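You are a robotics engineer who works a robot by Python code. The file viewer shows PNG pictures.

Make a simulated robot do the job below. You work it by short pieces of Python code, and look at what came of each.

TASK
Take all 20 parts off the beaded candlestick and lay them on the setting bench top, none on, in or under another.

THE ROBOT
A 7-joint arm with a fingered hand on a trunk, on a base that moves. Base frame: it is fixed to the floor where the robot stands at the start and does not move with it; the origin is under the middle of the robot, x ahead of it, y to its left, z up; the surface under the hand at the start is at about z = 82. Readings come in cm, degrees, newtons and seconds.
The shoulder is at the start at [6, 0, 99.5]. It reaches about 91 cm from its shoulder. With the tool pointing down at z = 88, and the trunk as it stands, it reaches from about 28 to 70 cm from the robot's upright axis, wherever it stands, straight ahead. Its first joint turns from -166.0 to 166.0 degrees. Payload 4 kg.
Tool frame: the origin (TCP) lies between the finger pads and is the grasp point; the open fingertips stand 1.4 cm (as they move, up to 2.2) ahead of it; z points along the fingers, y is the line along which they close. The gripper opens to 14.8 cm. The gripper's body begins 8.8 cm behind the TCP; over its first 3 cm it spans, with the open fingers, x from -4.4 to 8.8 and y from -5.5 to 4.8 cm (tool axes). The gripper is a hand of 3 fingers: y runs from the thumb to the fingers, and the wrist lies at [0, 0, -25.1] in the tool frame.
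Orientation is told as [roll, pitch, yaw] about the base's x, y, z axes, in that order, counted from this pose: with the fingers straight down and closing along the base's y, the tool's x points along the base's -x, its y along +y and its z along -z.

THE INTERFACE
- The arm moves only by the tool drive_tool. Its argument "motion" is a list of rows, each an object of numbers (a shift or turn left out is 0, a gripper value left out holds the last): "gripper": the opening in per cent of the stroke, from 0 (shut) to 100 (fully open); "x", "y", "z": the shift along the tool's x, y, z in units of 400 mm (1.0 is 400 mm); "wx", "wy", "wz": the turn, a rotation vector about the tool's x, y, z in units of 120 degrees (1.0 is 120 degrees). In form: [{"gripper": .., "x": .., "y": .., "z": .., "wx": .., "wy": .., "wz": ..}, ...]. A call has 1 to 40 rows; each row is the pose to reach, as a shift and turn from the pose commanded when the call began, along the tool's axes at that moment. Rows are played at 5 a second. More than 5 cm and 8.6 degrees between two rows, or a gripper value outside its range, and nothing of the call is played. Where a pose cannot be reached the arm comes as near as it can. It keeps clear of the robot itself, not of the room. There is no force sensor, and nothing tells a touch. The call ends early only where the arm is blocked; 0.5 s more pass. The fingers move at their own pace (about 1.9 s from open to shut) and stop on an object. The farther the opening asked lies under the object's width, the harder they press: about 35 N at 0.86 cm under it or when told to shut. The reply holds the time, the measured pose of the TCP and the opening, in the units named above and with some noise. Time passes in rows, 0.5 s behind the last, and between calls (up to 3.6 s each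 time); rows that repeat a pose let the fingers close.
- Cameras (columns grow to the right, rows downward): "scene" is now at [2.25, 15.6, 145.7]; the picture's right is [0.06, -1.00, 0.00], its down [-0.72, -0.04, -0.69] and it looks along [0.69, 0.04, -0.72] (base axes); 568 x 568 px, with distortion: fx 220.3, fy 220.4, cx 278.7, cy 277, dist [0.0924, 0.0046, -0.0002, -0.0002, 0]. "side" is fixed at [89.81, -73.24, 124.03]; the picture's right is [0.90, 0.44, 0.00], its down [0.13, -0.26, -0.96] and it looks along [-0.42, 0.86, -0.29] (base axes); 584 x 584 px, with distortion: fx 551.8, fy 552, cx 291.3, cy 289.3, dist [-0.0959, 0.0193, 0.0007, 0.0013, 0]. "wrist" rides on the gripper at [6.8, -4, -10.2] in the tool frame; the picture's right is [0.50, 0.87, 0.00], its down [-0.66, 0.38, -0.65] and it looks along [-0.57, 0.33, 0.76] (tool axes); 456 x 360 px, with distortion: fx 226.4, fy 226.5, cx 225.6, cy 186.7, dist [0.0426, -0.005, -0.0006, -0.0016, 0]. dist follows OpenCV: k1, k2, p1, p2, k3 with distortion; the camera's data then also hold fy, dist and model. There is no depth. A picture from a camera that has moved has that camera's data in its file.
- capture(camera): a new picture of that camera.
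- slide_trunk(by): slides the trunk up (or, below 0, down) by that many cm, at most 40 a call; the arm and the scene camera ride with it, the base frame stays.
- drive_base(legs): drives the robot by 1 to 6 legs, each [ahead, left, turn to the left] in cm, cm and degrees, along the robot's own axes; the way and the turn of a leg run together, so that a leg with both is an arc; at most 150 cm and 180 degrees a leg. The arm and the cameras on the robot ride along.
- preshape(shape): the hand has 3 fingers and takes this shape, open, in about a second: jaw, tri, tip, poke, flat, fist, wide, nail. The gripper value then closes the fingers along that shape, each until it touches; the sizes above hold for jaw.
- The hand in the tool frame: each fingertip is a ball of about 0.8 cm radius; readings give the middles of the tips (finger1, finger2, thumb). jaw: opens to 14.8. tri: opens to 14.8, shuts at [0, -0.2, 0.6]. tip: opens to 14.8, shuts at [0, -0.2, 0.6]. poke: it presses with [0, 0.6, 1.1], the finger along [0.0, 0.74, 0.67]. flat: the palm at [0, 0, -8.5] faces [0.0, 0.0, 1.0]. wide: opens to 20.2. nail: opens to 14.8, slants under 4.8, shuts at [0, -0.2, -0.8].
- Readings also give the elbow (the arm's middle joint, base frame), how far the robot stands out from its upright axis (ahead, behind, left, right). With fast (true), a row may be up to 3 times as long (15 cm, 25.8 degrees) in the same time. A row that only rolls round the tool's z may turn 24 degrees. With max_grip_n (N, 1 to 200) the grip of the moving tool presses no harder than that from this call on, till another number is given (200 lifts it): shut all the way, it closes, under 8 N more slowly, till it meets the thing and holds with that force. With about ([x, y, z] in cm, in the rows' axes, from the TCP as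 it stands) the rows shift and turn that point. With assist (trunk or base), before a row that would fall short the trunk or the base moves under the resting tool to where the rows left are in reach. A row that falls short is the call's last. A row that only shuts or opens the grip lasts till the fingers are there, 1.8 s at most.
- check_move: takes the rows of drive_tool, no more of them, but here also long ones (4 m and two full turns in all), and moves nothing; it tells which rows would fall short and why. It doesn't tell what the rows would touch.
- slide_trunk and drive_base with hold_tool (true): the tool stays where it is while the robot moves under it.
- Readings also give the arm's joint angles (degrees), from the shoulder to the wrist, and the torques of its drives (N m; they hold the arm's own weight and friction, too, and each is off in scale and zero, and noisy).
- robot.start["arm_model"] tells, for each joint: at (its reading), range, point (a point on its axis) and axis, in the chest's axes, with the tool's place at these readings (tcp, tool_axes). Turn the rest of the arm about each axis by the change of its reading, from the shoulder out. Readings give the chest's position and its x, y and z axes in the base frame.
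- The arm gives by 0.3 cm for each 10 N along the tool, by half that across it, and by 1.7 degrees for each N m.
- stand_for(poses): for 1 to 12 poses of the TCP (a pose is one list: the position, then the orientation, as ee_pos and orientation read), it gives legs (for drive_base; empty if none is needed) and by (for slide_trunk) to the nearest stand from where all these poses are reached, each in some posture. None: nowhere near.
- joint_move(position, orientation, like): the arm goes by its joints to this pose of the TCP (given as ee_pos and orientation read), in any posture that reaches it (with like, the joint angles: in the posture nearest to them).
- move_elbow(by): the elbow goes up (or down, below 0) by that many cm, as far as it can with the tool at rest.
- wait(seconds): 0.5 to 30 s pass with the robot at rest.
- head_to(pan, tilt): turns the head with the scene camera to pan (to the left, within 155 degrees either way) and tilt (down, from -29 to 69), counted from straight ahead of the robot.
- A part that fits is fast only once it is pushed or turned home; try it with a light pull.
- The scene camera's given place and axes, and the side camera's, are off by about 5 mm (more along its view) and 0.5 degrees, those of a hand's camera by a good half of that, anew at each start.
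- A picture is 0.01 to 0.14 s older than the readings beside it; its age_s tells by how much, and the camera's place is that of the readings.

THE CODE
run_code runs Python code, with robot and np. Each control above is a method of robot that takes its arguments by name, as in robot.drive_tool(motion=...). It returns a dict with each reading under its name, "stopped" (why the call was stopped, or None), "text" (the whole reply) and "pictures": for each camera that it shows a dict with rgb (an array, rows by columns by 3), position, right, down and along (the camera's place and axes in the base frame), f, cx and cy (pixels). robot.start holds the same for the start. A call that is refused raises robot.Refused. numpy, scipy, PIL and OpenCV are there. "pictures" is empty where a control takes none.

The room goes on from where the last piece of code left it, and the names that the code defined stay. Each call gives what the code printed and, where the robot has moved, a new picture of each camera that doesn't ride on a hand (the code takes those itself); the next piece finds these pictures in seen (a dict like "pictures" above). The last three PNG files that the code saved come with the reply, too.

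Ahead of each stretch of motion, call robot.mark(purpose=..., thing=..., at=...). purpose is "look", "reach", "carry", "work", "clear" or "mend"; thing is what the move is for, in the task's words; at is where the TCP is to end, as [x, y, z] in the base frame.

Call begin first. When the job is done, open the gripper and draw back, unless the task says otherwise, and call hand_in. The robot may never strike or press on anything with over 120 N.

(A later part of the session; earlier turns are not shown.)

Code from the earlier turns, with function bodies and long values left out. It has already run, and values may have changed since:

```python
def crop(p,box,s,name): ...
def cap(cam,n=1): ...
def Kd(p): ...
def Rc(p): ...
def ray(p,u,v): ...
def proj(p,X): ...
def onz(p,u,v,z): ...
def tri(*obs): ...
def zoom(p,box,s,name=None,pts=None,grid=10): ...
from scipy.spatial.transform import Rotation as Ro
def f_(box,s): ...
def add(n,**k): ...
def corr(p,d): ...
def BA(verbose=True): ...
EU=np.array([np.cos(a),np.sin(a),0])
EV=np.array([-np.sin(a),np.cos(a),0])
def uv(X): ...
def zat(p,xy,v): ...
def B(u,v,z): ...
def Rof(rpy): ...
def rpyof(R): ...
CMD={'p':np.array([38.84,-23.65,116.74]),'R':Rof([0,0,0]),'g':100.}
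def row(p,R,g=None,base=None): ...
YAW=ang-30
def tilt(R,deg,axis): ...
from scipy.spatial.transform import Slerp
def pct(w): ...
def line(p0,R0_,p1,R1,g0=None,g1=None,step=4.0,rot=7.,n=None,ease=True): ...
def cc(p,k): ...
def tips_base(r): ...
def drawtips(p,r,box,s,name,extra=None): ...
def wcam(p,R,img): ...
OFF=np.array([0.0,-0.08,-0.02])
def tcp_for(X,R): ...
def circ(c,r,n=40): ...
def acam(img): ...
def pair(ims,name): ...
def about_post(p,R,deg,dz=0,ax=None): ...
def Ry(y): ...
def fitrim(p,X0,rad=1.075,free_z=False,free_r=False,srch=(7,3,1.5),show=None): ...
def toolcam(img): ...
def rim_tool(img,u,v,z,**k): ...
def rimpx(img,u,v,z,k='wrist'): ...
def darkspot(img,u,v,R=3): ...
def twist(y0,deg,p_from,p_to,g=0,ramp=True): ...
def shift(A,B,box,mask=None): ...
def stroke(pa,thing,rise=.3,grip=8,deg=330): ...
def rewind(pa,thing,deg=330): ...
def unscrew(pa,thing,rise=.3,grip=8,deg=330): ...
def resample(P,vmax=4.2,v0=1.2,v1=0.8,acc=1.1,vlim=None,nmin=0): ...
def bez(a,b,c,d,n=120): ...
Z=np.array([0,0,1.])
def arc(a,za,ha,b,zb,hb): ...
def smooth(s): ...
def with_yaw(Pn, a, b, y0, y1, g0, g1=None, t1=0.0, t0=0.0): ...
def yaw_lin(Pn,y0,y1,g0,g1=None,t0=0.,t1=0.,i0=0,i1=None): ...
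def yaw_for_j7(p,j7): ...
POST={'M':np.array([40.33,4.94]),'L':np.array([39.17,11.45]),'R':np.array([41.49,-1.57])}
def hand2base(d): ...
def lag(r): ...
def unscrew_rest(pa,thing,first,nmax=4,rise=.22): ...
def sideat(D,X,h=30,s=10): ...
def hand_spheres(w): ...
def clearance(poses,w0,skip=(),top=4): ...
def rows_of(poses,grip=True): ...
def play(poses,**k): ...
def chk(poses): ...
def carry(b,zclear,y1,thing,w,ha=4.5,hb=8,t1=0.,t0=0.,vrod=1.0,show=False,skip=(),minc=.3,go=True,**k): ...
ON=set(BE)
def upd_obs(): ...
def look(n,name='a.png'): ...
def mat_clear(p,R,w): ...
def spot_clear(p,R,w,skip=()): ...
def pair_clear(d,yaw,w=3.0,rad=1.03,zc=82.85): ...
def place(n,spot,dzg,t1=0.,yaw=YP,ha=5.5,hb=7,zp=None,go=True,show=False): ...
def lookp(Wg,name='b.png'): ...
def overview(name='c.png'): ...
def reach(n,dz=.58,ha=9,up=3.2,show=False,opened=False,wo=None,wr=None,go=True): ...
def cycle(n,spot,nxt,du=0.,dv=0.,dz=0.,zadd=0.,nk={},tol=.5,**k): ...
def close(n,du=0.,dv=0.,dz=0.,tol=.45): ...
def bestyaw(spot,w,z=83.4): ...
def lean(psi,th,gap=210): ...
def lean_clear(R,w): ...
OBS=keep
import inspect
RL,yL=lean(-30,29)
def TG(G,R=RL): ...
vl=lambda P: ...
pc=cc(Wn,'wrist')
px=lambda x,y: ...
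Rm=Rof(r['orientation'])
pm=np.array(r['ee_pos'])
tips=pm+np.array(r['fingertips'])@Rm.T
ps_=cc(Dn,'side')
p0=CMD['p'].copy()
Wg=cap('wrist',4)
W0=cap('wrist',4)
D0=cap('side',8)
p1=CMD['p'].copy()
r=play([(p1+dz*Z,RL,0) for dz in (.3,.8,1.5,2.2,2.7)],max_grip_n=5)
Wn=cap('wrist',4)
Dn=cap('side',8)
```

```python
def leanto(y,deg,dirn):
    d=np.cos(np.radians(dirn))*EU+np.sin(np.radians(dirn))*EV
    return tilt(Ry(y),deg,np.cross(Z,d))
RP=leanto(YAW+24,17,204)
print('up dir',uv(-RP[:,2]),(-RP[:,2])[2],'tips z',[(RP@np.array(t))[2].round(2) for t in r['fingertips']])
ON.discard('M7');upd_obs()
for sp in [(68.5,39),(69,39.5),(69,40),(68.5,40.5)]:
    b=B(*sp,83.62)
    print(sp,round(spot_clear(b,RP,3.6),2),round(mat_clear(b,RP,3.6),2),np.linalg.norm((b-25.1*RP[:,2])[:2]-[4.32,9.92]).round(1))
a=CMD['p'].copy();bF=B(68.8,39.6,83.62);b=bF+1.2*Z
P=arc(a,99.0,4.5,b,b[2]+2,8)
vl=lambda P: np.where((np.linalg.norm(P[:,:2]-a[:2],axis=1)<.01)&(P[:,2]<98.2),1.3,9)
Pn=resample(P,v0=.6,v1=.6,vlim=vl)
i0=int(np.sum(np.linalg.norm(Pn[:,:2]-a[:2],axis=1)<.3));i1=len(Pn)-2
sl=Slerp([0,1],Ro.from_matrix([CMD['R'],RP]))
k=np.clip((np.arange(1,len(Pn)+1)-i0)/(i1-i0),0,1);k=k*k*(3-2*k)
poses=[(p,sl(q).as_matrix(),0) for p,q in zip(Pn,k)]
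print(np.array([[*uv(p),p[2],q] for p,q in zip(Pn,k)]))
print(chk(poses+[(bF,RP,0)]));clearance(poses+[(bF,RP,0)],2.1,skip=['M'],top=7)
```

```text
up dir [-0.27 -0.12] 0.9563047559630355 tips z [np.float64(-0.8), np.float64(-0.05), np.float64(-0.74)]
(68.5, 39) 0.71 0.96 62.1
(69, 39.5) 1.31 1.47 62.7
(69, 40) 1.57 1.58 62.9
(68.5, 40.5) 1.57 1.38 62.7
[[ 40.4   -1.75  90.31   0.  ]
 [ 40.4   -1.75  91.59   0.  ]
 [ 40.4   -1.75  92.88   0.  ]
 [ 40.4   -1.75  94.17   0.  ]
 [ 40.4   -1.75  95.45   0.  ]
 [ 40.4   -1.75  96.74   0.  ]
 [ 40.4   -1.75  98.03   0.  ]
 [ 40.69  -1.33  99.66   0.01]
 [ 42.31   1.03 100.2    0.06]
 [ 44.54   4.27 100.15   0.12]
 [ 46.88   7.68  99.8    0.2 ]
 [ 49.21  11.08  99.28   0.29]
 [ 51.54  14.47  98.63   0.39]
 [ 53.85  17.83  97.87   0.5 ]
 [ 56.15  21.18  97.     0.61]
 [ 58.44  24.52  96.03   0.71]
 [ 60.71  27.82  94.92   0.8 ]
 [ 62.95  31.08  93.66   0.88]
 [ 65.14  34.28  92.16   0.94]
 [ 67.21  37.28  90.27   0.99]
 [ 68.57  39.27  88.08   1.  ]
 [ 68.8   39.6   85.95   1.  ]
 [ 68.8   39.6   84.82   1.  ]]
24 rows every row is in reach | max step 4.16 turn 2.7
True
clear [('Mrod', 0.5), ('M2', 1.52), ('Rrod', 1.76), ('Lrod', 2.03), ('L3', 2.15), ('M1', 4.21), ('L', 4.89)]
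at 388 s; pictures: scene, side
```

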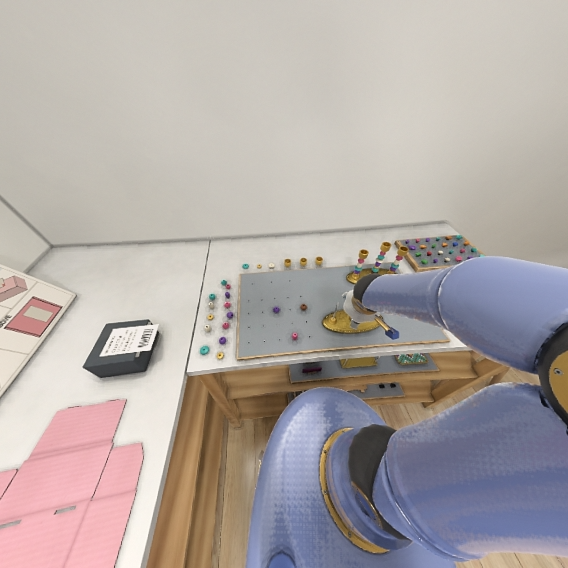

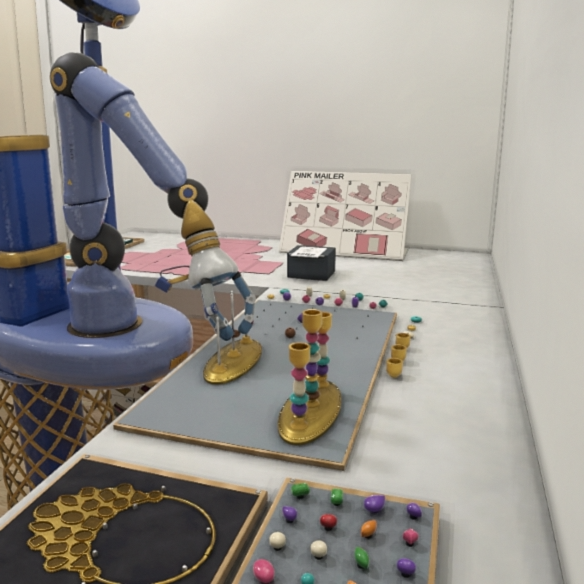

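```python
a=CMD['p'].copy();bF=B(69,39.8,83.62);b=bF+1.2*Z
P=arc(a,99.7,4.0,b,b[2]+2,8)
vl=lambda P: np.where((np.linalg.norm(P[:,:2]-a[:2],axis=1)<.01)&(P[:,2]<99.2),1.35,9)
Pn=resample(P,v0=.6,v1=.6,vlim=vl)
i0=int(np.sum(np.linalg.norm(Pn[:,:2]-a[:2],axis=1)<.3));i1=len(Pn)-2
k=np.clip((np.arange(1,len(Pn)+1)-i0)/(i1-i0),0,1);k=k*k*(3-2*k)
poses=[(p,sl(q).as_matrix(),0) for p,q in zip(Pn,k)]
print(np.array([[*uv(p),p[2],q] for p,q in zip(Pn,k)])[5:11])
assert chk(poses);assert clearance(poses,2.1,skip=['M'])>.3
robot.mark(purpose='carry',thing='brown disc bead',at=bF.tolist())
r=play(poses,max_grip_n=5);print(r['fingertips'],r['joint torques'],r['joint angles'])
Wc=cap('wrist',4);Dn=cap('side',8)
pair([zoom(Wn,(186,130,266,210),5),zoom(Wc,(186,130,266,210),5),sideat(Dn,CMD['p'],22,9)],'a.png');zoom(Wc,(0,0,456,360),2,'b.png',grid=0)
```

```text
[[ 40.4   -1.75  96.83   0.  ]
 [ 40.4   -1.75  98.13   0.  ]
 [ 40.4   -1.75  99.51   0.  ]
 [ 41.33  -0.4  100.56   0.01]
 [ 43.15   2.24 100.68   0.06]
 [ 45.42   5.54 100.41   0.12]]
24 rows every row is in reach | max step 4.06 turn 2.7
clear [('Mrod', 0.5), ('Rrod', 1.76), ('Lrod', 2.03), ('M2', 2.4)]
t 393.2 pos [61.72, 50.78, 84.82] err [ 0.24  0.13 -0.  ] ori [8.3, -14.6, 2.3] w 0.02
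[[0.61, 0.39, 0.69], [-0.64, 0.4, 0.57], [-0.03, -0.58, 0.71]] [-0.82, -20.22, -2.3, -7.85, -0.19, 0.06, 0.07] [-42.9, 61.0, -19.3, 44.3, 18.5, 59.9, -64.8]
at 393 s; pictures: scene, side, a.png, b.png
```

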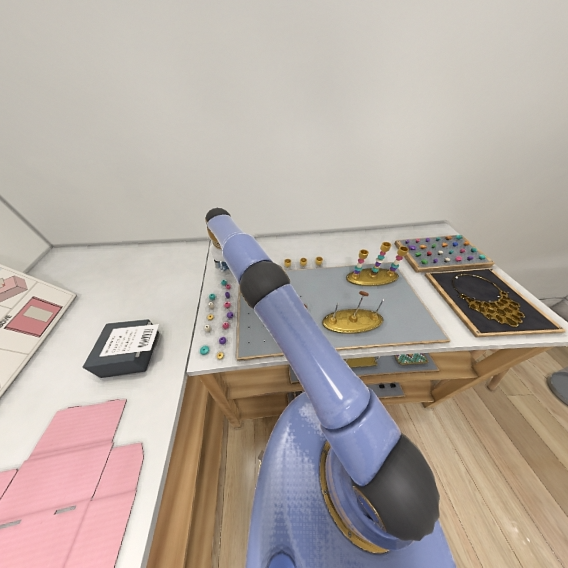

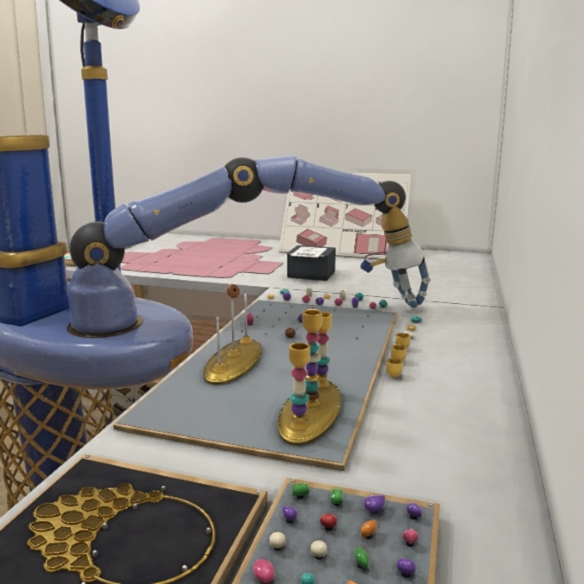

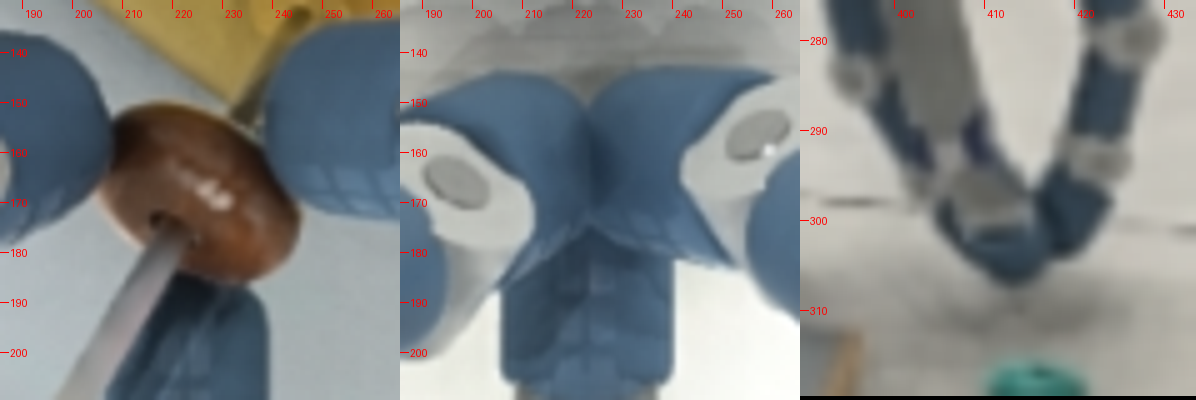

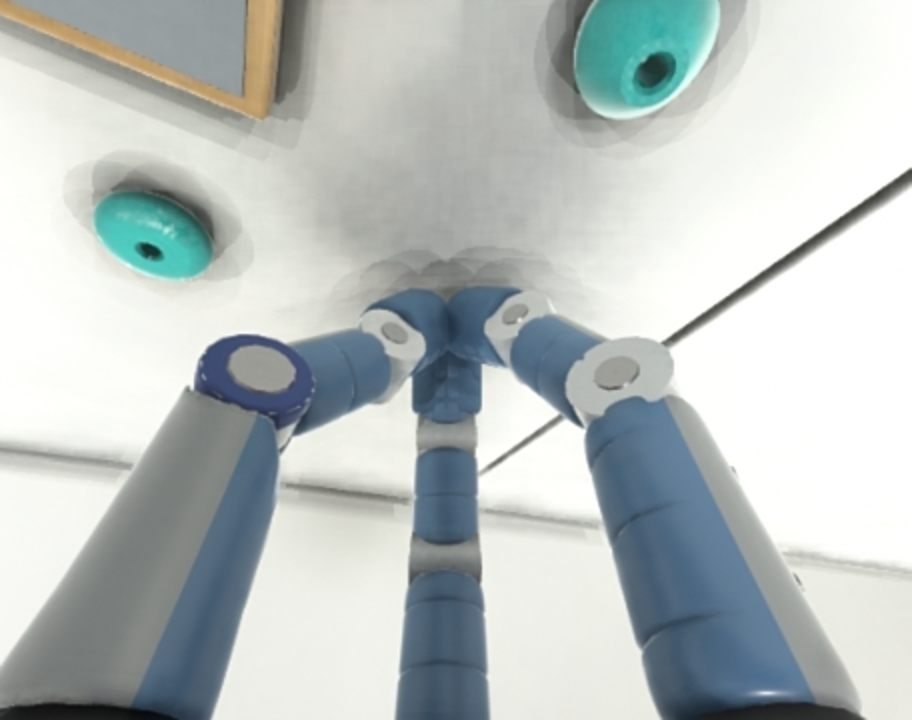

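```python
Dn=cap('side',16);Sn=cap('scene',16)
ps_=cc(Dn,'side');sc_=cc(Sn,'scene')
rodp=np.array([[*POST['M'],z] for z in (94.5,95.5,96.5)])
print(proj(ps_,rodp),proj(sc_,rodp))
u,v=proj(sc_,rodp)[2].astype(int)
pair([zoom(Dn,(213,272,253,312),18),zoom(Sn,(u-15,v-15,u+15,v+15),24)],'a.png')
pair([zoom(D0,(195,280,270,390),7),zoom(Dn,(195,280,270,390),7)],'b.png')
zoom(Sn,(300,250,420,350),9,'c.png')
print(ps_['position'],sc_['position'])
```

```text
[[231.37 300.55]
 [231.2  295.07]
 [231.03 289.56]] [[361.24 298.58]
 [362.2  296.4 ]
 [363.18 294.16]]
[ 89.7  -72.86 123.94] [  0.16  25.57 145.  ]
at 393 s; pictures: a.png, b.png, c.png
```

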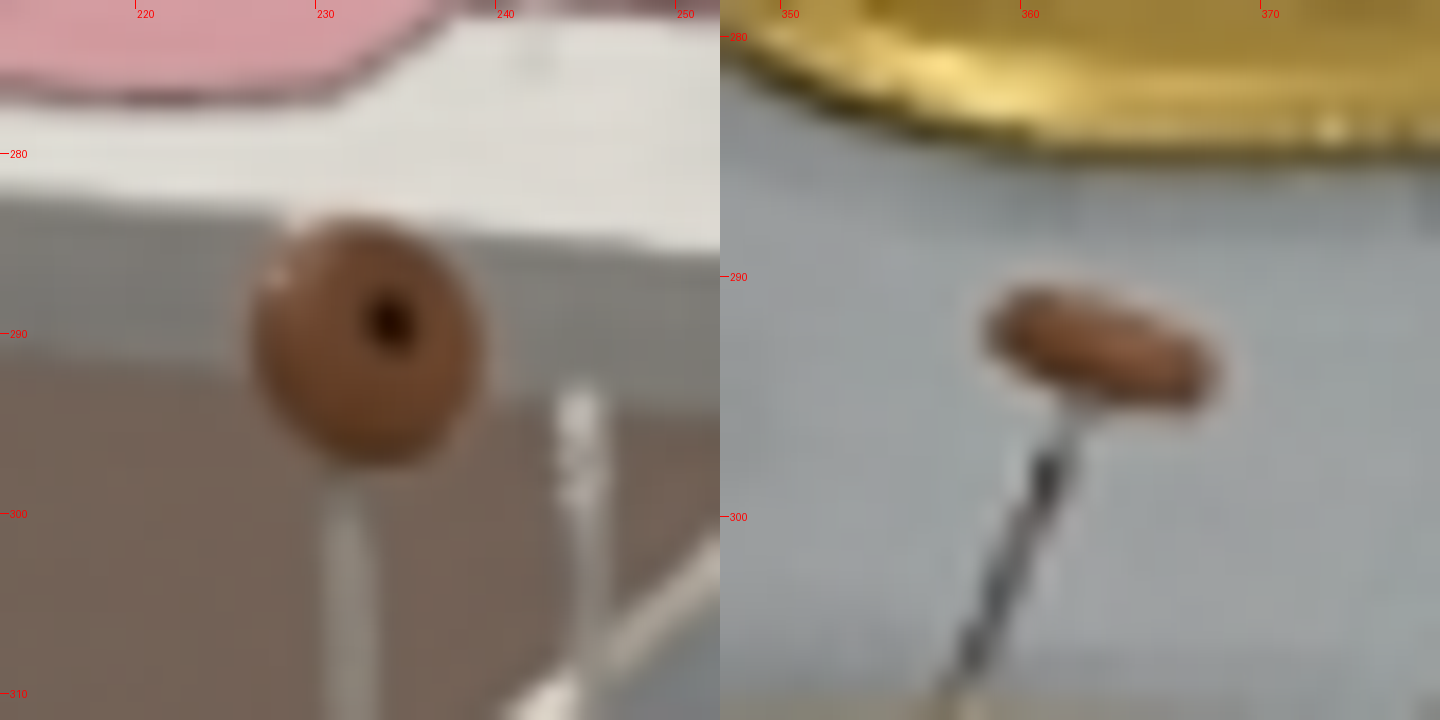

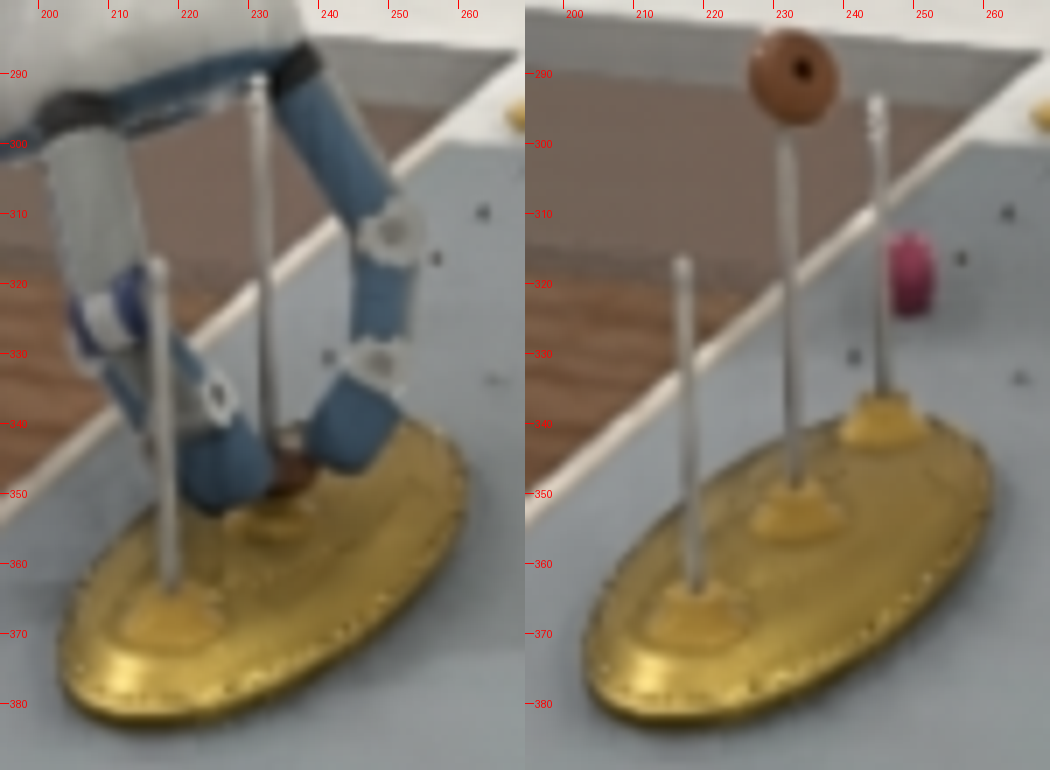

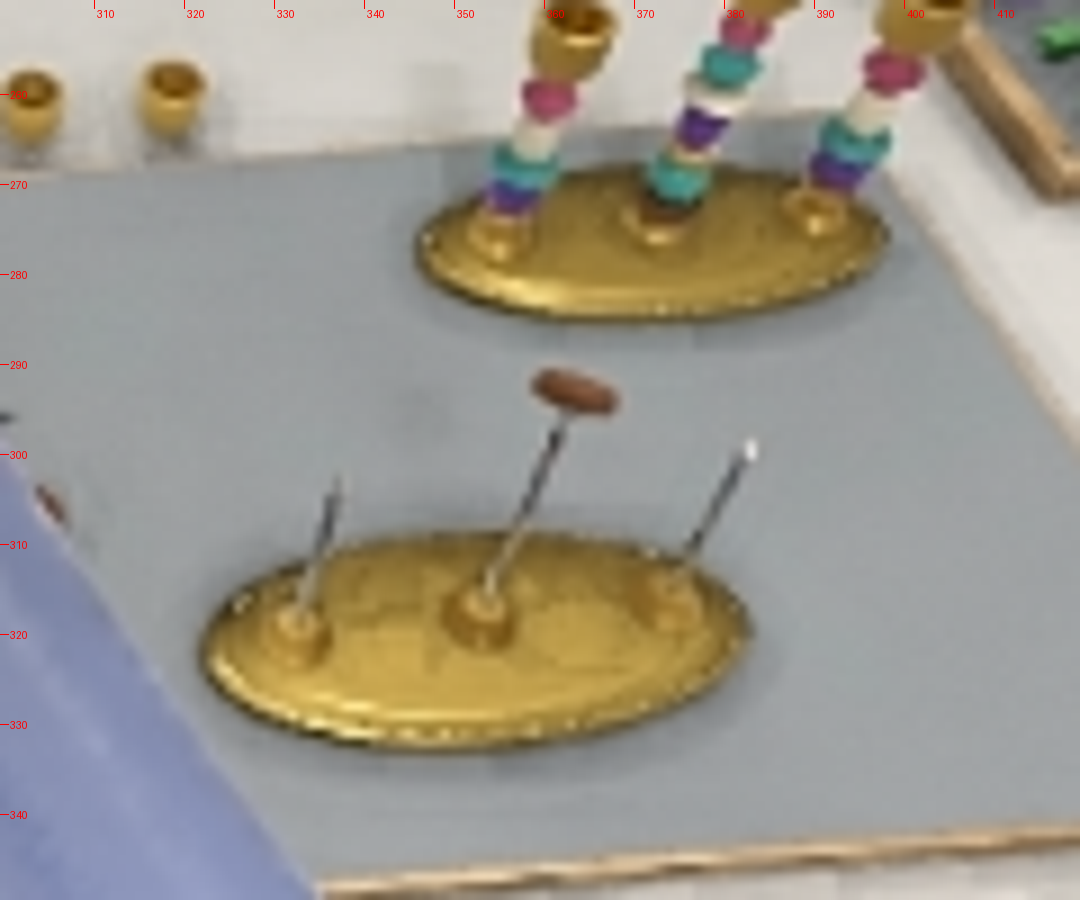

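```python
from scipy.optimize import least_squares
import cv2
def basis(n):
    n=n/np.linalg.norm(n);e1=np.cross(n,Z);e1/=np.linalg.norm(e1);return n,e1,np.cross(n,e1)
def axis(th,az): return np.sin(np.radians(th))*(np.cos(np.radians(az))*EU+np.sin(np.radians(az))*EV)+np.cos(np.radians(th))*Z
def disc_pts(C,n,a=1.225,h=.525,rr=.42):
    n,e1,e2=basis(n);out=[]
    for t in np.radians(np.linspace(-90,90,13)):
        rad=a-(a-.35)*(1-np.cos(t)**.8 if np.cos(t)>1e-6 else 1);z=h*np.sin(t)
        for f in np.linspace(0,2*np.pi,48,endpoint=False): out.append(C+z*n+rad*(np.cos(f)*e1+np.sin(f)*e2))
    return np.array(out)
def support(q,N=24):
    f=np.linspace(0,2*np.pi,N,endpoint=False);return (q@np.array([np.cos(f),np.sin(f)])).max(0)
def edge(img,c,R0,N=48,box=None):
    # sub-pixel outline: half-way brightness along rays
    g=img['rgb'].astype(np.float32);out=[]
    for f in np.linspace(0,2*np.pi,N,endpoint=False):
        s=np.arange(0,R0,.05);xs=(c[0]+s*np.cos(f)).astype(np.float32);ys=(c[1]+s*np.sin(f)).astype(np.float32)
        v=cv2.remap(g,xs[None],ys[None],cv2.INTER_CUBIC)[0];w=v[:,2]-.55*v[:,0]
        lo=np.percentile(w[:len(w)//3],70);hi=w[-10:].mean();i=np.where(w<(lo+hi)/2)[0]
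        out.append([xs[i[-1]],ys[i[-1]]] if len(i) else [np.nan,np.nan])
    return np.array(out)
Es=edge(Dn,(232.9,290.5),9.);Ec=edge(Sn,(363.3,292.6),7.)
pair([zoom(Dn,(213,272,253,312),18,pts=Es),zoom(Sn,(348,279,378,309),24,pts=Ec)],'a.png')
def res(x):
    C=x[:3];n=axis(x[3],x[4]);Pt=disc_pts(C,n)
    return np.r_[support(proj(ps_,Pt))-support(Es)-x[5],support(proj(sc_,Pt))-support(Ec)-x[6],3*(proj(ps_,C+.5*n)[0]-[234.15,288.9+.45])]
f=least_squares(res,[40.7,4.8,96.4,50,-35,0,0],diff_step=1e-3);print(f.x,np.abs(f.fun).mean(),f.fun[-2:]/3)
Cb=f.x[:3];nb=axis(*f.x[3:5]);print('rel rod top',Cb-np.r_[POST['M'],96.5],nb)
# the rod in both pictures, for the bias of each camera
for z in (92,94,95): print(z,proj(ps_,[*POST['M'],z]),proj(sc_,[*POST['M'],z]))
pair([zoom(Dn,(213,277,253,317),18,pts=proj(ps_,[[*POST['M'],z] for z in (92,93,94,95)])),zoom(Sn,(345,285,380,320),20,pts=proj(sc_,[[*POST['M'],z] for z in (86,88,90,92,94,95)]))],'b.png')
```

```text
[ 41.11   4.53  96.61  69.87 -58.9    0.46  -1.05] 0.7763873724501653 [-0.18  0.49]
rel rod top [ 0.75 -0.38  0.11] [ 0.61 -0.71  0.34]
92 [[231.78 314.1 ]] [[358.96 303.84]]
94 [[231.45 303.27]] [[360.77 299.66]]
95 [[231.28 297.81]] [[361.72 297.5 ]]
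at 393 s; pictures: a.png, b.png
```

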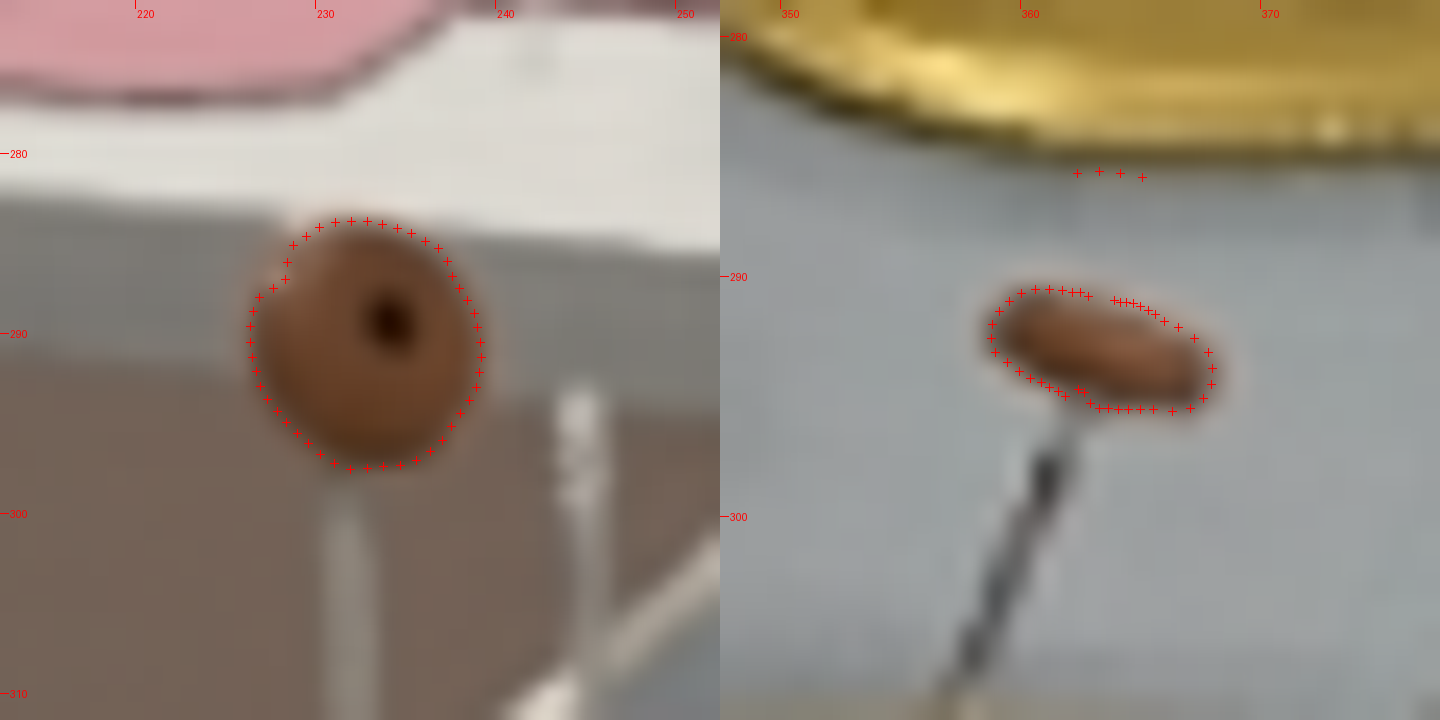

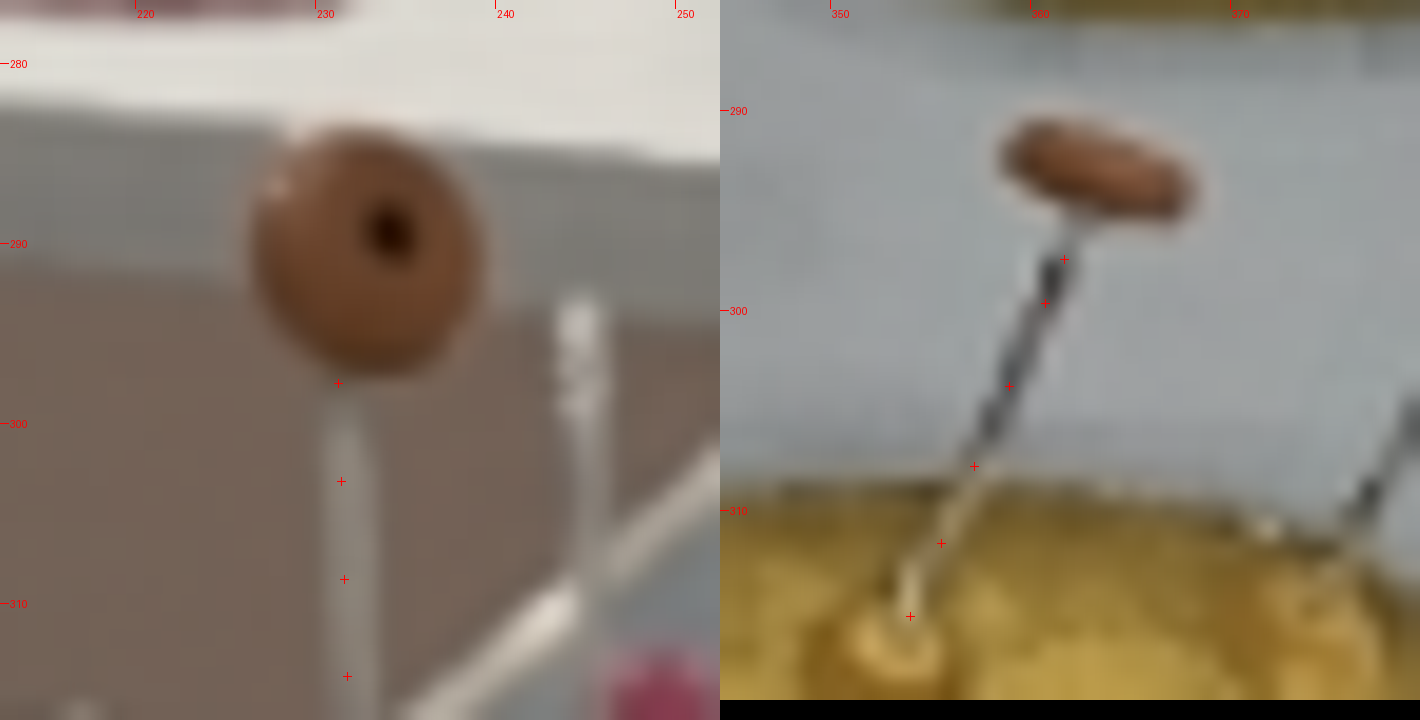

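```python
Ec2=Ec[Ec[:,1]>289];Es2=np.r_[Es,[[226.9,286.3],[228.2,284.6]]]-[.45,0]
hole=np.array([390/18+213-.5-.45,322/18+272-.5])
for wh in (0,3):
    def res(x):
        C=x[:3];n=axis(x[3],x[4]);Pt=disc_pts(C,n)
        return np.r_[support(proj(ps_,Pt))-support(Es2)-x[5],support(proj(sc_,Pt))-support(Ec2-[.1,0])-x[6],wh*(proj(ps_,C+.5*n)[0]-hole)]
    f=least_squares(res,[40.7,4.8,96.4,50,-45,0,0],diff_step=1e-3);print(f.x,np.abs(f.fun).mean(),f.fun[-2:]/3)
    Cb=f.x[:3];nb=axis(*f.x[3:5]);print('rel rod top',Cb-np.r_[POST['M'],96.5],nb)
import itertools
# which hand poses along the axis are in reach
def along(n,y,k=1.):
    ax=np.cross(Z,n);th=np.degrees(np.arcsin(np.linalg.norm(ax)));return tilt(Ry(y),th*k,ax/np.linalg.norm(ax))
for y in range(-180,180,30):
    R=along(nb,y);p=Cb-R@[0,0,.55]
    t=robot.check_move(motion=rows_of([(B(55,15,108),Slerp([0,1],Ro.from_matrix([CMD['R'],R]))(.5).as_matrix(),None),(p+5*nb,R,None),(p,R,None)],False))['text']
    print(y,'cam',uv(p+R@[7.3,-4.3,-10.9]),(p+R@[7.3,-4.3,-10.9])[2].round(1),round(spot_clear(p,R,4,skip=['Mrod']),2),t[:230].replace('\n',' | '))
```

```text
[ 40.72   4.76  96.43  61.98 -29.88  -0.1    0.11] 0.13138401943582811 [0. 0.]
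rel rod top [ 0.36 -0.15 -0.07] [ 0.83 -0.31  0.47]
[ 40.71   4.77  96.44  58.36 -30.65  -0.1    0.07] 0.1521382692364631 [0.08 0.07]
rel rod top [ 0.35 -0.14 -0.06] [ 0.79 -0.31  0.52]
-180 cam [55.09 -2.69] 98.0 3.55 would fall short: row 2, 3 (row 2: joint 6, 7 at its end (1 is at the shoulder); short by 12.9 cm and 47.0 degrees; the last pose is in reach with the trunk moved by 10.0 cm; with assist the robot looks for a place from which the 
-150 cam [54.16 -0.11] 101.4 3.25 would fall short: row 1, 2, 3 (row 1: joint 6 at its end (1 is at the shoulder); short by 10.7 cm and 24.0 degrees; the last pose is in reach with the trunk moved by 10.0 cm; with assist the robot looks for a place from which the 
-120 cam [51.93  0.62] 105.1 0.9 would fall short: row 1, 2, 3 (row 1: joint 6 at its end (1 is at the shoulder); short by 8.2 cm and 16.0 degrees; the last pose is in reach with the trunk moved by 10.0 cm; with assist the robot looks for a place from which the r
-90 cam [49.01 -0.69] 108.1 1.18 would fall short: row 1, 2, 3 (row 1: joint 6 at its end (1 is at the shoulder); short by 6.4 cm and 10.0 degrees; the last pose is in reach with the trunk moved by 10.0 cm; with assist the robot looks for a place from which the r
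-60 cam [46.17 -3.69] 109.6 3.55 would fall short: row 1, 2, 3 (row 1: joint 6 at its end (1 is at the shoulder); short by 4.3 cm and 6.0 degrees; the last pose is in reach with the trunk moved by 10.0 cm; with assist the robot looks for a place from which the ro
-30 cam [44.18 -7.58] 109.1 3.25 would fall short: row 1, 2, 3 (row 1: joint 6 at its end (1 is at the shoulder); short by 1.9 cm and 2.0 degrees; the last pose is in reach with the trunk moved by 10.0 cm; with assist the robot looks for a place from which the ro
0 cam [ 43.57 -11.3 ] 106.9 0.9 would fall short: row 2, 3 (row 2: joint 6 at its end (1 is at the shoulder); short by 20.7 cm and 31.0 degrees; the last pose is in reach with the trunk moved by 10.0 cm; with assist the robot looks for a place from which the row
30 cam [ 44.5  -13.88] 103.5 1.18 would fall short: row 2, 3 (row 2: joint 6 at its end (1 is at the shoulder); short by 17.0 cm and 26.0 degrees; the last pose is in reach with the trunk moved by 10.0 cm; with assist the robot looks for a place from which the row
60 cam [ 46.72 -14.61] 99.8 3.55 would fall short: row 2, 3 (row 2: joint 6 at its end (1 is at the shoulder); short by 14.8 cm and 26.0 degrees; the last pose is in reach with the trunk moved by 10.0 cm; with assist the robot looks for a place from which the row
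90 cam [ 49.65 -13.29] 96.8 3.25 would fall short: row 2, 3 (row 2: joint 6 at its end (1 is at the shoulder); short by 13.4 cm and 29.0 degrees; the last pose is in reach with the trunk moved by 10.0 cm; with assist the robot looks for a place from which the row
120 cam [ 52.48 -10.3 ] 95.3 0.9 would fall short: row 2, 3 (row 2: joint 6 at its end (1 is at the shoulder); short by 12.5 cm and 33.0 degrees; the last pose is in reach with the trunk moved by 10.0 cm; with assist the robot looks for a place from which the row
150 cam [54.48 -6.41] 95.7 0.99 would fall short: row 2, 3 (row 2: joint 6, 7 at its end (1 is at the shoulder); short by 12.0 cm and 37.0 degrees; the last pose is in reach with the trunk moved by 10.0 cm; with assist the robot looks for a place from which the
at 393 s; pictures: scene, side
```

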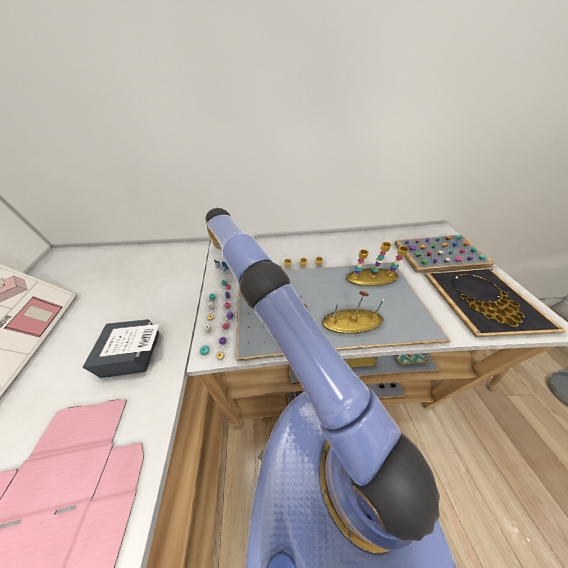

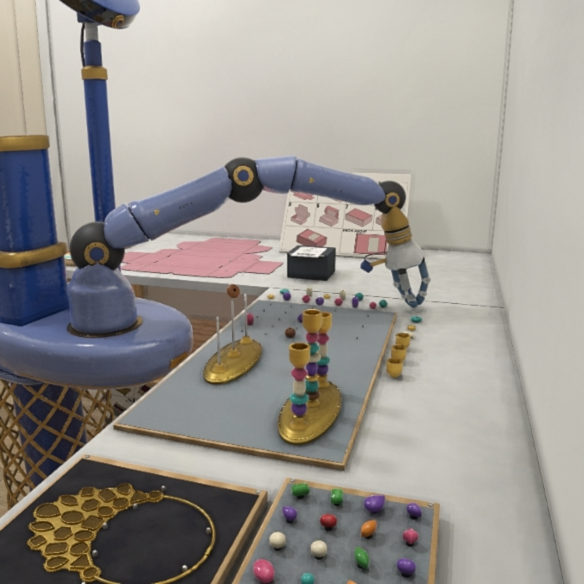

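```python
AM=robot.start['arm_model'];print(AM)
print({k:r[k] for k in ('joint angles','chest position','chest axes','elbow','trunk travel left (down, up)','stands out')})
print(robot.stand_for.__doc__)
```

```text
{'at': [27.45, 10.15, -10.37, 68.73, 1.82, 101.27, -127.33], 'range': [[-164.0, 164.0], [-84.0, 118.0], [-147.0, 147.0], [2.0, 147.0], [-164.0, 164.0], [-115.0, 115.0], [-172.0, 172.0]], 'point': [[6.0, 0.0, -16.17], [6.0, 0.0, 0.02], [7.58, -0.82, 9.96], [14.1, -4.95, 32.52], [21.68, -10.57, 38.12], [38.83, -23.64, 42.42], [38.83, -23.64, 35.42]], 'axis': [[0.0, 0.0, -1.0], [0.4609, 0.8874, 0.0], [0.1564, -0.0813, 0.9843], [0.6106, 0.7913, -0.0317], [0.7802, -0.5942, 0.1955], [0.606, 0.7955, -0.0006], [-0.0002, -0.0006, -1.0]], 'slides': [False, False, False, False, False, False, False], 'tcp': [38.83, -23.65, 17.35], 'tool_axes': [[-1.0, -0.0005, 0.0002], [-0.0005, 1.0, -0.0005], [-0.0002, -0.0006, -1.0]]}
{'joint angles': [-42.9, 61.0, -19.3, 44.3, 18.5, 59.9, -64.8], 'chest position': [-1.71, 9.95, 99.51], 'chest axes': [[1.0, -0.0009, 0.0], [0.0009, 1.0, -0.0002], [0.0, 0.0002, 1.0]], 'elbow': [27.93, 30.33, 112.53], 'trunk travel left (down, up)': [-43.0, 16.0], 'stands out': [67.1, 30.5, 44.4, 30.2]}
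None
at 393 s; pictures: none, as the robot has not moved
```

```python
aa=np.array(AM['at']);ap=np.array(AM['point']);ax_=np.array(AM['axis']);rng=np.array(AM['range'])
def fk(q,chest):
    R=np.eye(3);t=np.zeros(3);pts=[]
    for i in range(7):
        pts.append(R@ap[i]+t+chest)
        Ri=Ro.from_rotvec(np.radians(q[i]-aa[i])*ax_[i]/np.linalg.norm(ax_[i])).as_matrix()
        t=t+R@(ap[i]-Ri@ap[i]);R=R@Ri
    return R@np.array(AM['tcp'])+t+chest,R@np.array(AM['tool_axes']).T,np.array(pts)
ch=np.array(r['chest position']);q0=np.array(r['joint angles'])
p_,R_,pts=fk(q0,ch);print(p_,r['ee_pos'],np.degrees(Ro.from_matrix(R_.T@CMD['R']).magnitude()),pts[3])
def ik(p,R,chest,q0,w6=.0,wq=.002):
    def f(q):
        a,b,_=fk(q,chest);return np.r_[a-p,Ro.from_matrix(b.T@R).as_rotvec()*30,wq*(q-q0),w6*q[5]]
    s=least_squares(f,np.clip(q0,rng[:,0]+1,rng[:,1]-1),bounds=(rng[:,0]-[0,0,0,0,0,40,0],rng[:,1]+[0,0,0,0,0,40,0]));return s.x,np.linalg.norm(s.fun[:6])
Cr=Cb+[0,0,.12]
for dz in (0,10,15):
  for th in (59,52,45):
    n=axis(th,-30.3);R=along(n,-40)
    o=[]
    for back in (0,4):
        q,e=ik(Cr-R@[0,0,.55]+back*n,R,ch+dz*Z,np.array([0,30,0,70,0,100,-60.]),w6=.003);o.append((q.round(0),round(e,2)))
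    print(dz,th,o)
```

```text
[61.66 50.87 84.81] [61.72, 50.78, 84.82] 0.23767600465449562 [ 27.9   30.24 112.83]
0 59 [(array([ 16.,  48.,   6.,  66.,   6., 124., -59.]), np.float64(0.0)), (array([ 16.,  55.,   7.,  49.,   6., 134., -57.]), np.float64(0.01))]
0 52 [(array([ 15.,  43.,   5.,  71.,   6., 118., -60.]), np.float64(0.0)), (array([ 15.,  48.,   5.,  56.,   6., 127., -59.]), np.float64(0.0))]
0 45 [(array([ 14.,  38.,   3.,  75.,   5., 111., -61.]), np.float64(0.0)), (array([ 15.,  42.,   4.,  63.,   5., 120., -60.]), np.float64(0.0))]
10 59 [(array([ 16.,  56.,   5.,  69.,   5., 113., -61.]), np.float64(0.0)), (array([ 16.,  61.,   5.,  55.,   5., 122., -60.]), np.float64(0.0))]
10 52 [(array([ 15.,  50.,   4.,  75.,   5., 106., -62.]), np.float64(0.0)), (array([ 15.,  54.,   4.,  63.,   5., 114., -61.]), np.float64(0.0))]
10 45 [(array([ 14.,  45.,   3.,  81.,   5.,  98., -63.]), np.float64(0.0)), (array([ 14.,  47.,   3.,  71.,   5., 106., -62.]), np.float64(0.0))]
15 59 [(array([ 15.,  61.,   4.,  69.,   5., 109., -62.]), np.float64(0.0)), (array([ 15.,  66.,   5.,  55.,   5., 118., -61.]), np.float64(0.0))]
15 52 [(array([ 15.,  55.,   4.,  75.,   5., 101., -63.]), np.float64(0.0)), (array([ 15.,  58.,   4.,  64.,   4., 109., -62.]), np.float64(0.0))]
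15 45 [(array([ 14.,  50.,   3.,  82.,   5.,  93., -63.]), np.float64(0.0)), (array([ 14.,  51.,   3.,  73.,   4., 100., -63.]), np.float64(0.0))]
at 393 s; pictures: none, as the robot has not moved
```

```python
nA=axis(55,-30.3)
for y in (-50,-35,-20,-5,10):
    R=along(nA,y);print(y,[round(min(spot_clear(Cr-R@[0,0,.55]+s*nA,R,w,skip=sk) for s in (0,1,2,3)),2) for w,sk in ((3.9,['Mrod']),(3.9,[]),(2.4,[]))])
RA=along(nA,-20);pA=Cr-RA@[0,0,.55]
robot.mark(purpose='mend',thing='brown disc bead, caught on the tip of the middle rod',at=pA.tolist())
z0=r['ee_pos'][2];c0=r['chest position'][2]
r=robot.slide_trunk(by=15)
print(r['stopped'],{k:r[k] for k in ('ee_pos','orientation','joint angles','chest position','trunk travel left (down, up)')})
print(r['ee_pos'][2]-z0,r['chest position'][2]-c0)
```

```text
-50 [np.float64(4.37), np.float64(0.84), np.float64(0.41)]
-35 [np.float64(3.84), np.float64(0.92), np.float64(0.46)]
-20 [np.float64(2.64), np.float64(1.13), np.float64(0.6)]
-5 [np.float64(1.52), np.float64(1.38), np.float64(0.77)]
10 [np.float64(0.81), np.float64(0.81), np.float64(0.91)]
None {'ee_pos': [61.76, 50.86, 99.75], 'orientation': [8.3, -14.6, 2.3], 'joint angles': [-43.0, 61.1, -19.5, 44.2, 18.7, 60.0, -64.8], 'chest position': [-1.69, 9.92, 114.4], 'trunk travel left (down, up)': [-58.0, 1.0]}
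14.930000000000007 14.89
at 396 s; pictures: scene, side
```

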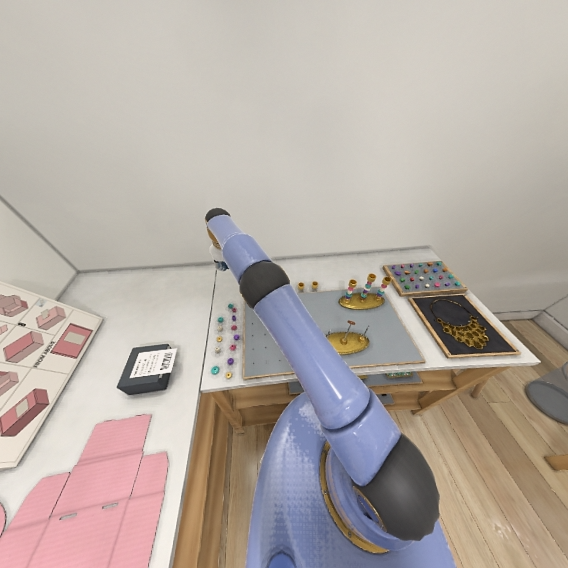

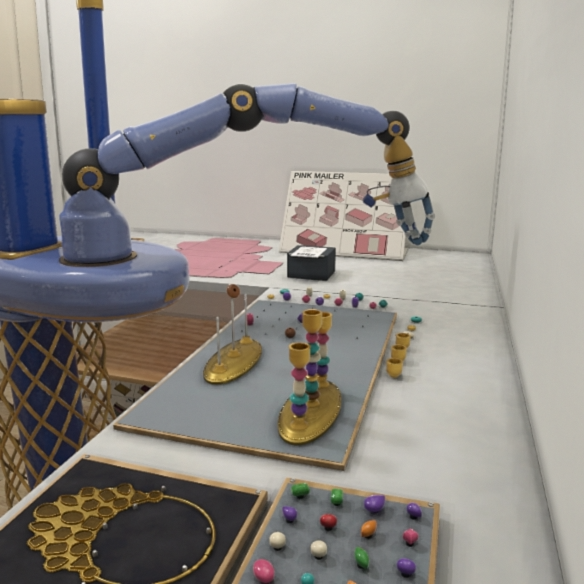

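```python
CMD['p']=CMD['p']+np.array([0,0,14.92])
import re
# where the controller holds its aim now (from the fingertips that check_move tells)
es=[]
for s in np.linspace(0,.09,10):
    t=robot.check_move(motion=[{'x':s/40,'y':s*1.1/40,'z':s*.9/40}])['text']
    T=np.array(eval(re.search(r'base frame\): (\[\[.*\]\])',t).group(1)))
    es.append((T-(CMD['p']+(np.array(r['fingertips'])+[s,s*1.1,s*.9])@CMD['R'].T)).mean(0))
print('aim - CMD',np.mean(es,0),'measured - CMD',np.array(r['ee_pos'])-CMD['p'])
RA=along(nA,-10);pA=Cr-RA@[0,0,.55];a=CMD['p'].copy();b=pA+2.6*nA
OBS['M7']=(Cr[:2],Cr[2],Cr[2],1.25)
P=bez(a,a+(b-a)*.35+3*Z,b+4.5*nA+2*Z+1.5*EV,b)
Pn=resample(P,v0=1.0,v1=.6,vmax=3.8)
sl=Slerp([0,1],Ro.from_matrix([CMD['R'],RA]))
N=len(Pn);k=np.clip(np.arange(1,N+1)/(N-1),0,1);k=.5*k+.5*k*k*(3-2*k)
poses=[(p,sl(q).as_matrix(),3.9) for p,q in zip(Pn,k)]
q=np.array(r['joint angles']);ch=np.array(r['chest position'])
for (p,R,g) in poses+[(pA,RA,0)]:
    q,e=ik(p,R,ch,q);w=p-25.1*R[:,2];print(uv(p),p[2].round(1),'wrist',uv(w),w[2].round(1),q.round(0))
print(chk(poses+[(pA,RA,3.9)]));clearance(poses,.1,skip=['M'],top=6)
```

```text
aim - CMD [0.18 0.18 0.09] measured - CMD [0.28 0.21 0.01]
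[68.24 38.51] 99.9 wrist [62.63 35.26] 124.2 [-42.  59. -18.  48.  20.  61. -67.]
[66.96 36.31] 100.3 wrist [62.78 32.71] 124.7 [-40.  56. -17.  52.  21.  62. -69.]
[65.24 33.26] 100.6 wrist [62.76 29.22] 125.3 [-37.  52. -16.  58.  22.  64. -73.]
[63.44 30.02] 101.0 wrist [62.9  25.47] 125.6 [-33.  50. -15.  62.  23.  67. -76.]
[61.66 26.76] 101.2 wrist [63.22 21.64] 125.7 [-30.  48. -15.  64.  24.  72. -79.]
[59.89 23.49] 101.4 wrist [63.64 17.76] 125.6 [-26.  48. -14.  66.  25.  77. -81.]
[58.12 20.22] 101.6 wrist [64.09 13.84] 125.1 [-22.  48. -14.  66.  26.  82. -84.]
[56.35 16.95] 101.7 wrist [64.48  9.92] 124.4 [-18.  49. -14.  66.  26.  88. -86.]
[54.57 13.68] 101.7 wrist [64.74  6.01] 123.3 [-14.  50. -14.  65.  26.  94. -88.]
[52.77 10.42] 101.7 wrist [64.81  2.14] 122.1 [-10.  52. -15.  64.  25.  99. -90.]
[50.94  7.18] 101.5 wrist [64.63 -1.66] 120.6 [ -7.  54. -15.  63.  24. 104. -92.]
[49.06  3.98] 101.3 wrist [64.15 -5.36] 119.0 [ -4.  56. -16.  63.  22. 108. -95.]
[47.09  0.86] 100.8 wrist [63.32 -8.91] 117.3 [ -0.  58. -16.  62.  20. 111. -98.]
[45.26 -1.69] 100.1 wrist [ 62.37 -11.8 ] 115.4 [   2.   60.  -17.   63.   18.  113. -100.]
[43.88 -3.07] 99.2 wrist [ 61.64 -13.44] 113.6 [   4.   61.  -17.   63.   17.  113. -102.]
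[43.17 -3.33] 98.4 wrist [ 60.92 -13.7 ] 112.8 [   4.   61.  -18.   65.   17.  111. -103.]
[41.33 -2.25] 96.9 wrist [ 59.08 -12.63] 111.3 [   3.   59.  -18.   73.   16.  106. -104.]
17 rows every row is in reach | max step 3.72 turn 5.7
True
clear [('M7', 1.65), ('Mrod', 3.0), ('Rrod', 3.01), ('mcupL', 5.87), ('mcupM', 6.94), ('Lrod', 7.29)]
at 396 s; pictures: scene, side
```

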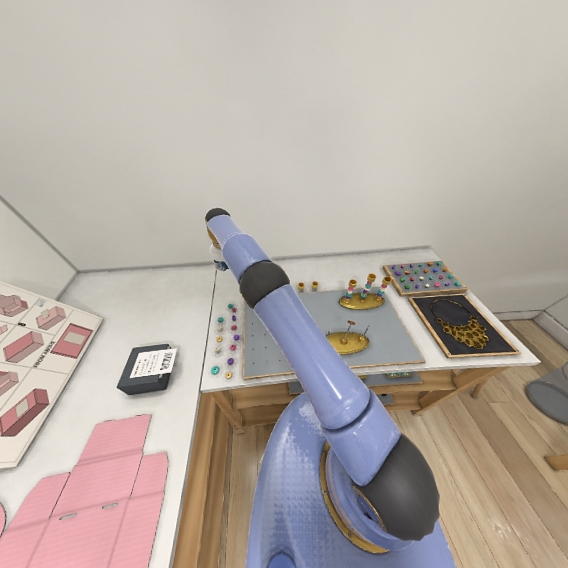

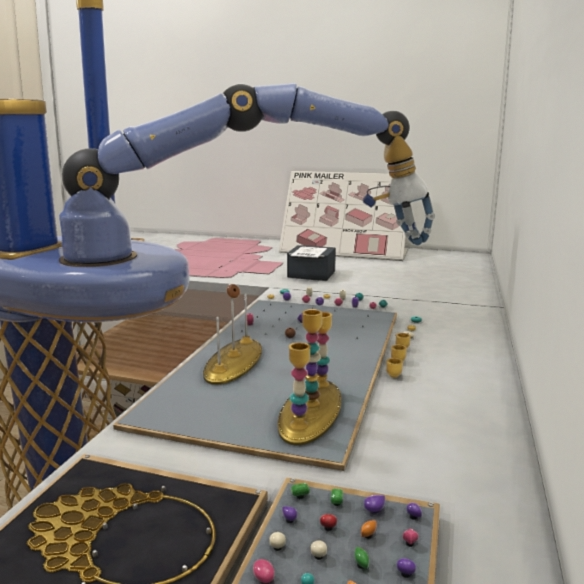

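```python
CMD['p']=CMD['p']+np.array([.18,.18,.09]);a=CMD['p'].copy()
P=bez(a,a+(b-a)*.35+3*Z,b+4.5*nA+2*Z+1.5*EV,b)
Pn=resample(P,v0=1.0,v1=.6,vmax=3.8)
N=len(Pn);k=np.arange(1,N+1)/N;k=.55*k+.45*k*k*(3-2*k)
poses=[(p,sl(q).as_matrix(),3.9) for p,q in zip(Pn,k)]
assert chk(poses);assert clearance(poses,.1,skip=['M'],top=6)>1
robot.mark(purpose='mend',thing='brown disc bead, caught on the tip of the middle rod',at=pA.tolist())
r=play(poses,max_grip_n=5);print(r['fingertips'],r['joint angles'],r['chest position'])
Wh=cap('wrist',6);Dh=cap('side',10)
pw=acam(Wh)
q=proj(pw,disc_pts(Cr,nb));hull=cv2.convexHull(q.astype(np.float32))[::3,0]
zoom(Wh,(150,70,300,220),6,'a.png',pts=np.r_[hull,proj(pw,[Cr+.5*nb])]);sideat(Dh,Cr+3*nA,50,9).save('b.png')
```

```text
16 rows every row is in reach | max step 3.74 turn 5.3
clear [('M7', 1.65), ('Mrod', 3.0), ('Rrod', 3.01), ('mcupL', 5.87), ('mcupM', 6.94), ('Lrod', 7.29)]
t 399.2 pos [43.03, 3.77, 98.35] err [-0.1  -0.08 -0.01] ori [15.2, 53.6, -2.5] w 3.83
[[2.4, 1.41, 0.63], [-2.36, 1.42, 0.6], [0.0, -2.71, 0.6]] [3.9, 61.0, -17.4, 65.3, 16.6, 111.2, -102.7] [-1.7, 9.93, 114.44]
at 399 s; pictures: scene, side, a.png, b.png
```

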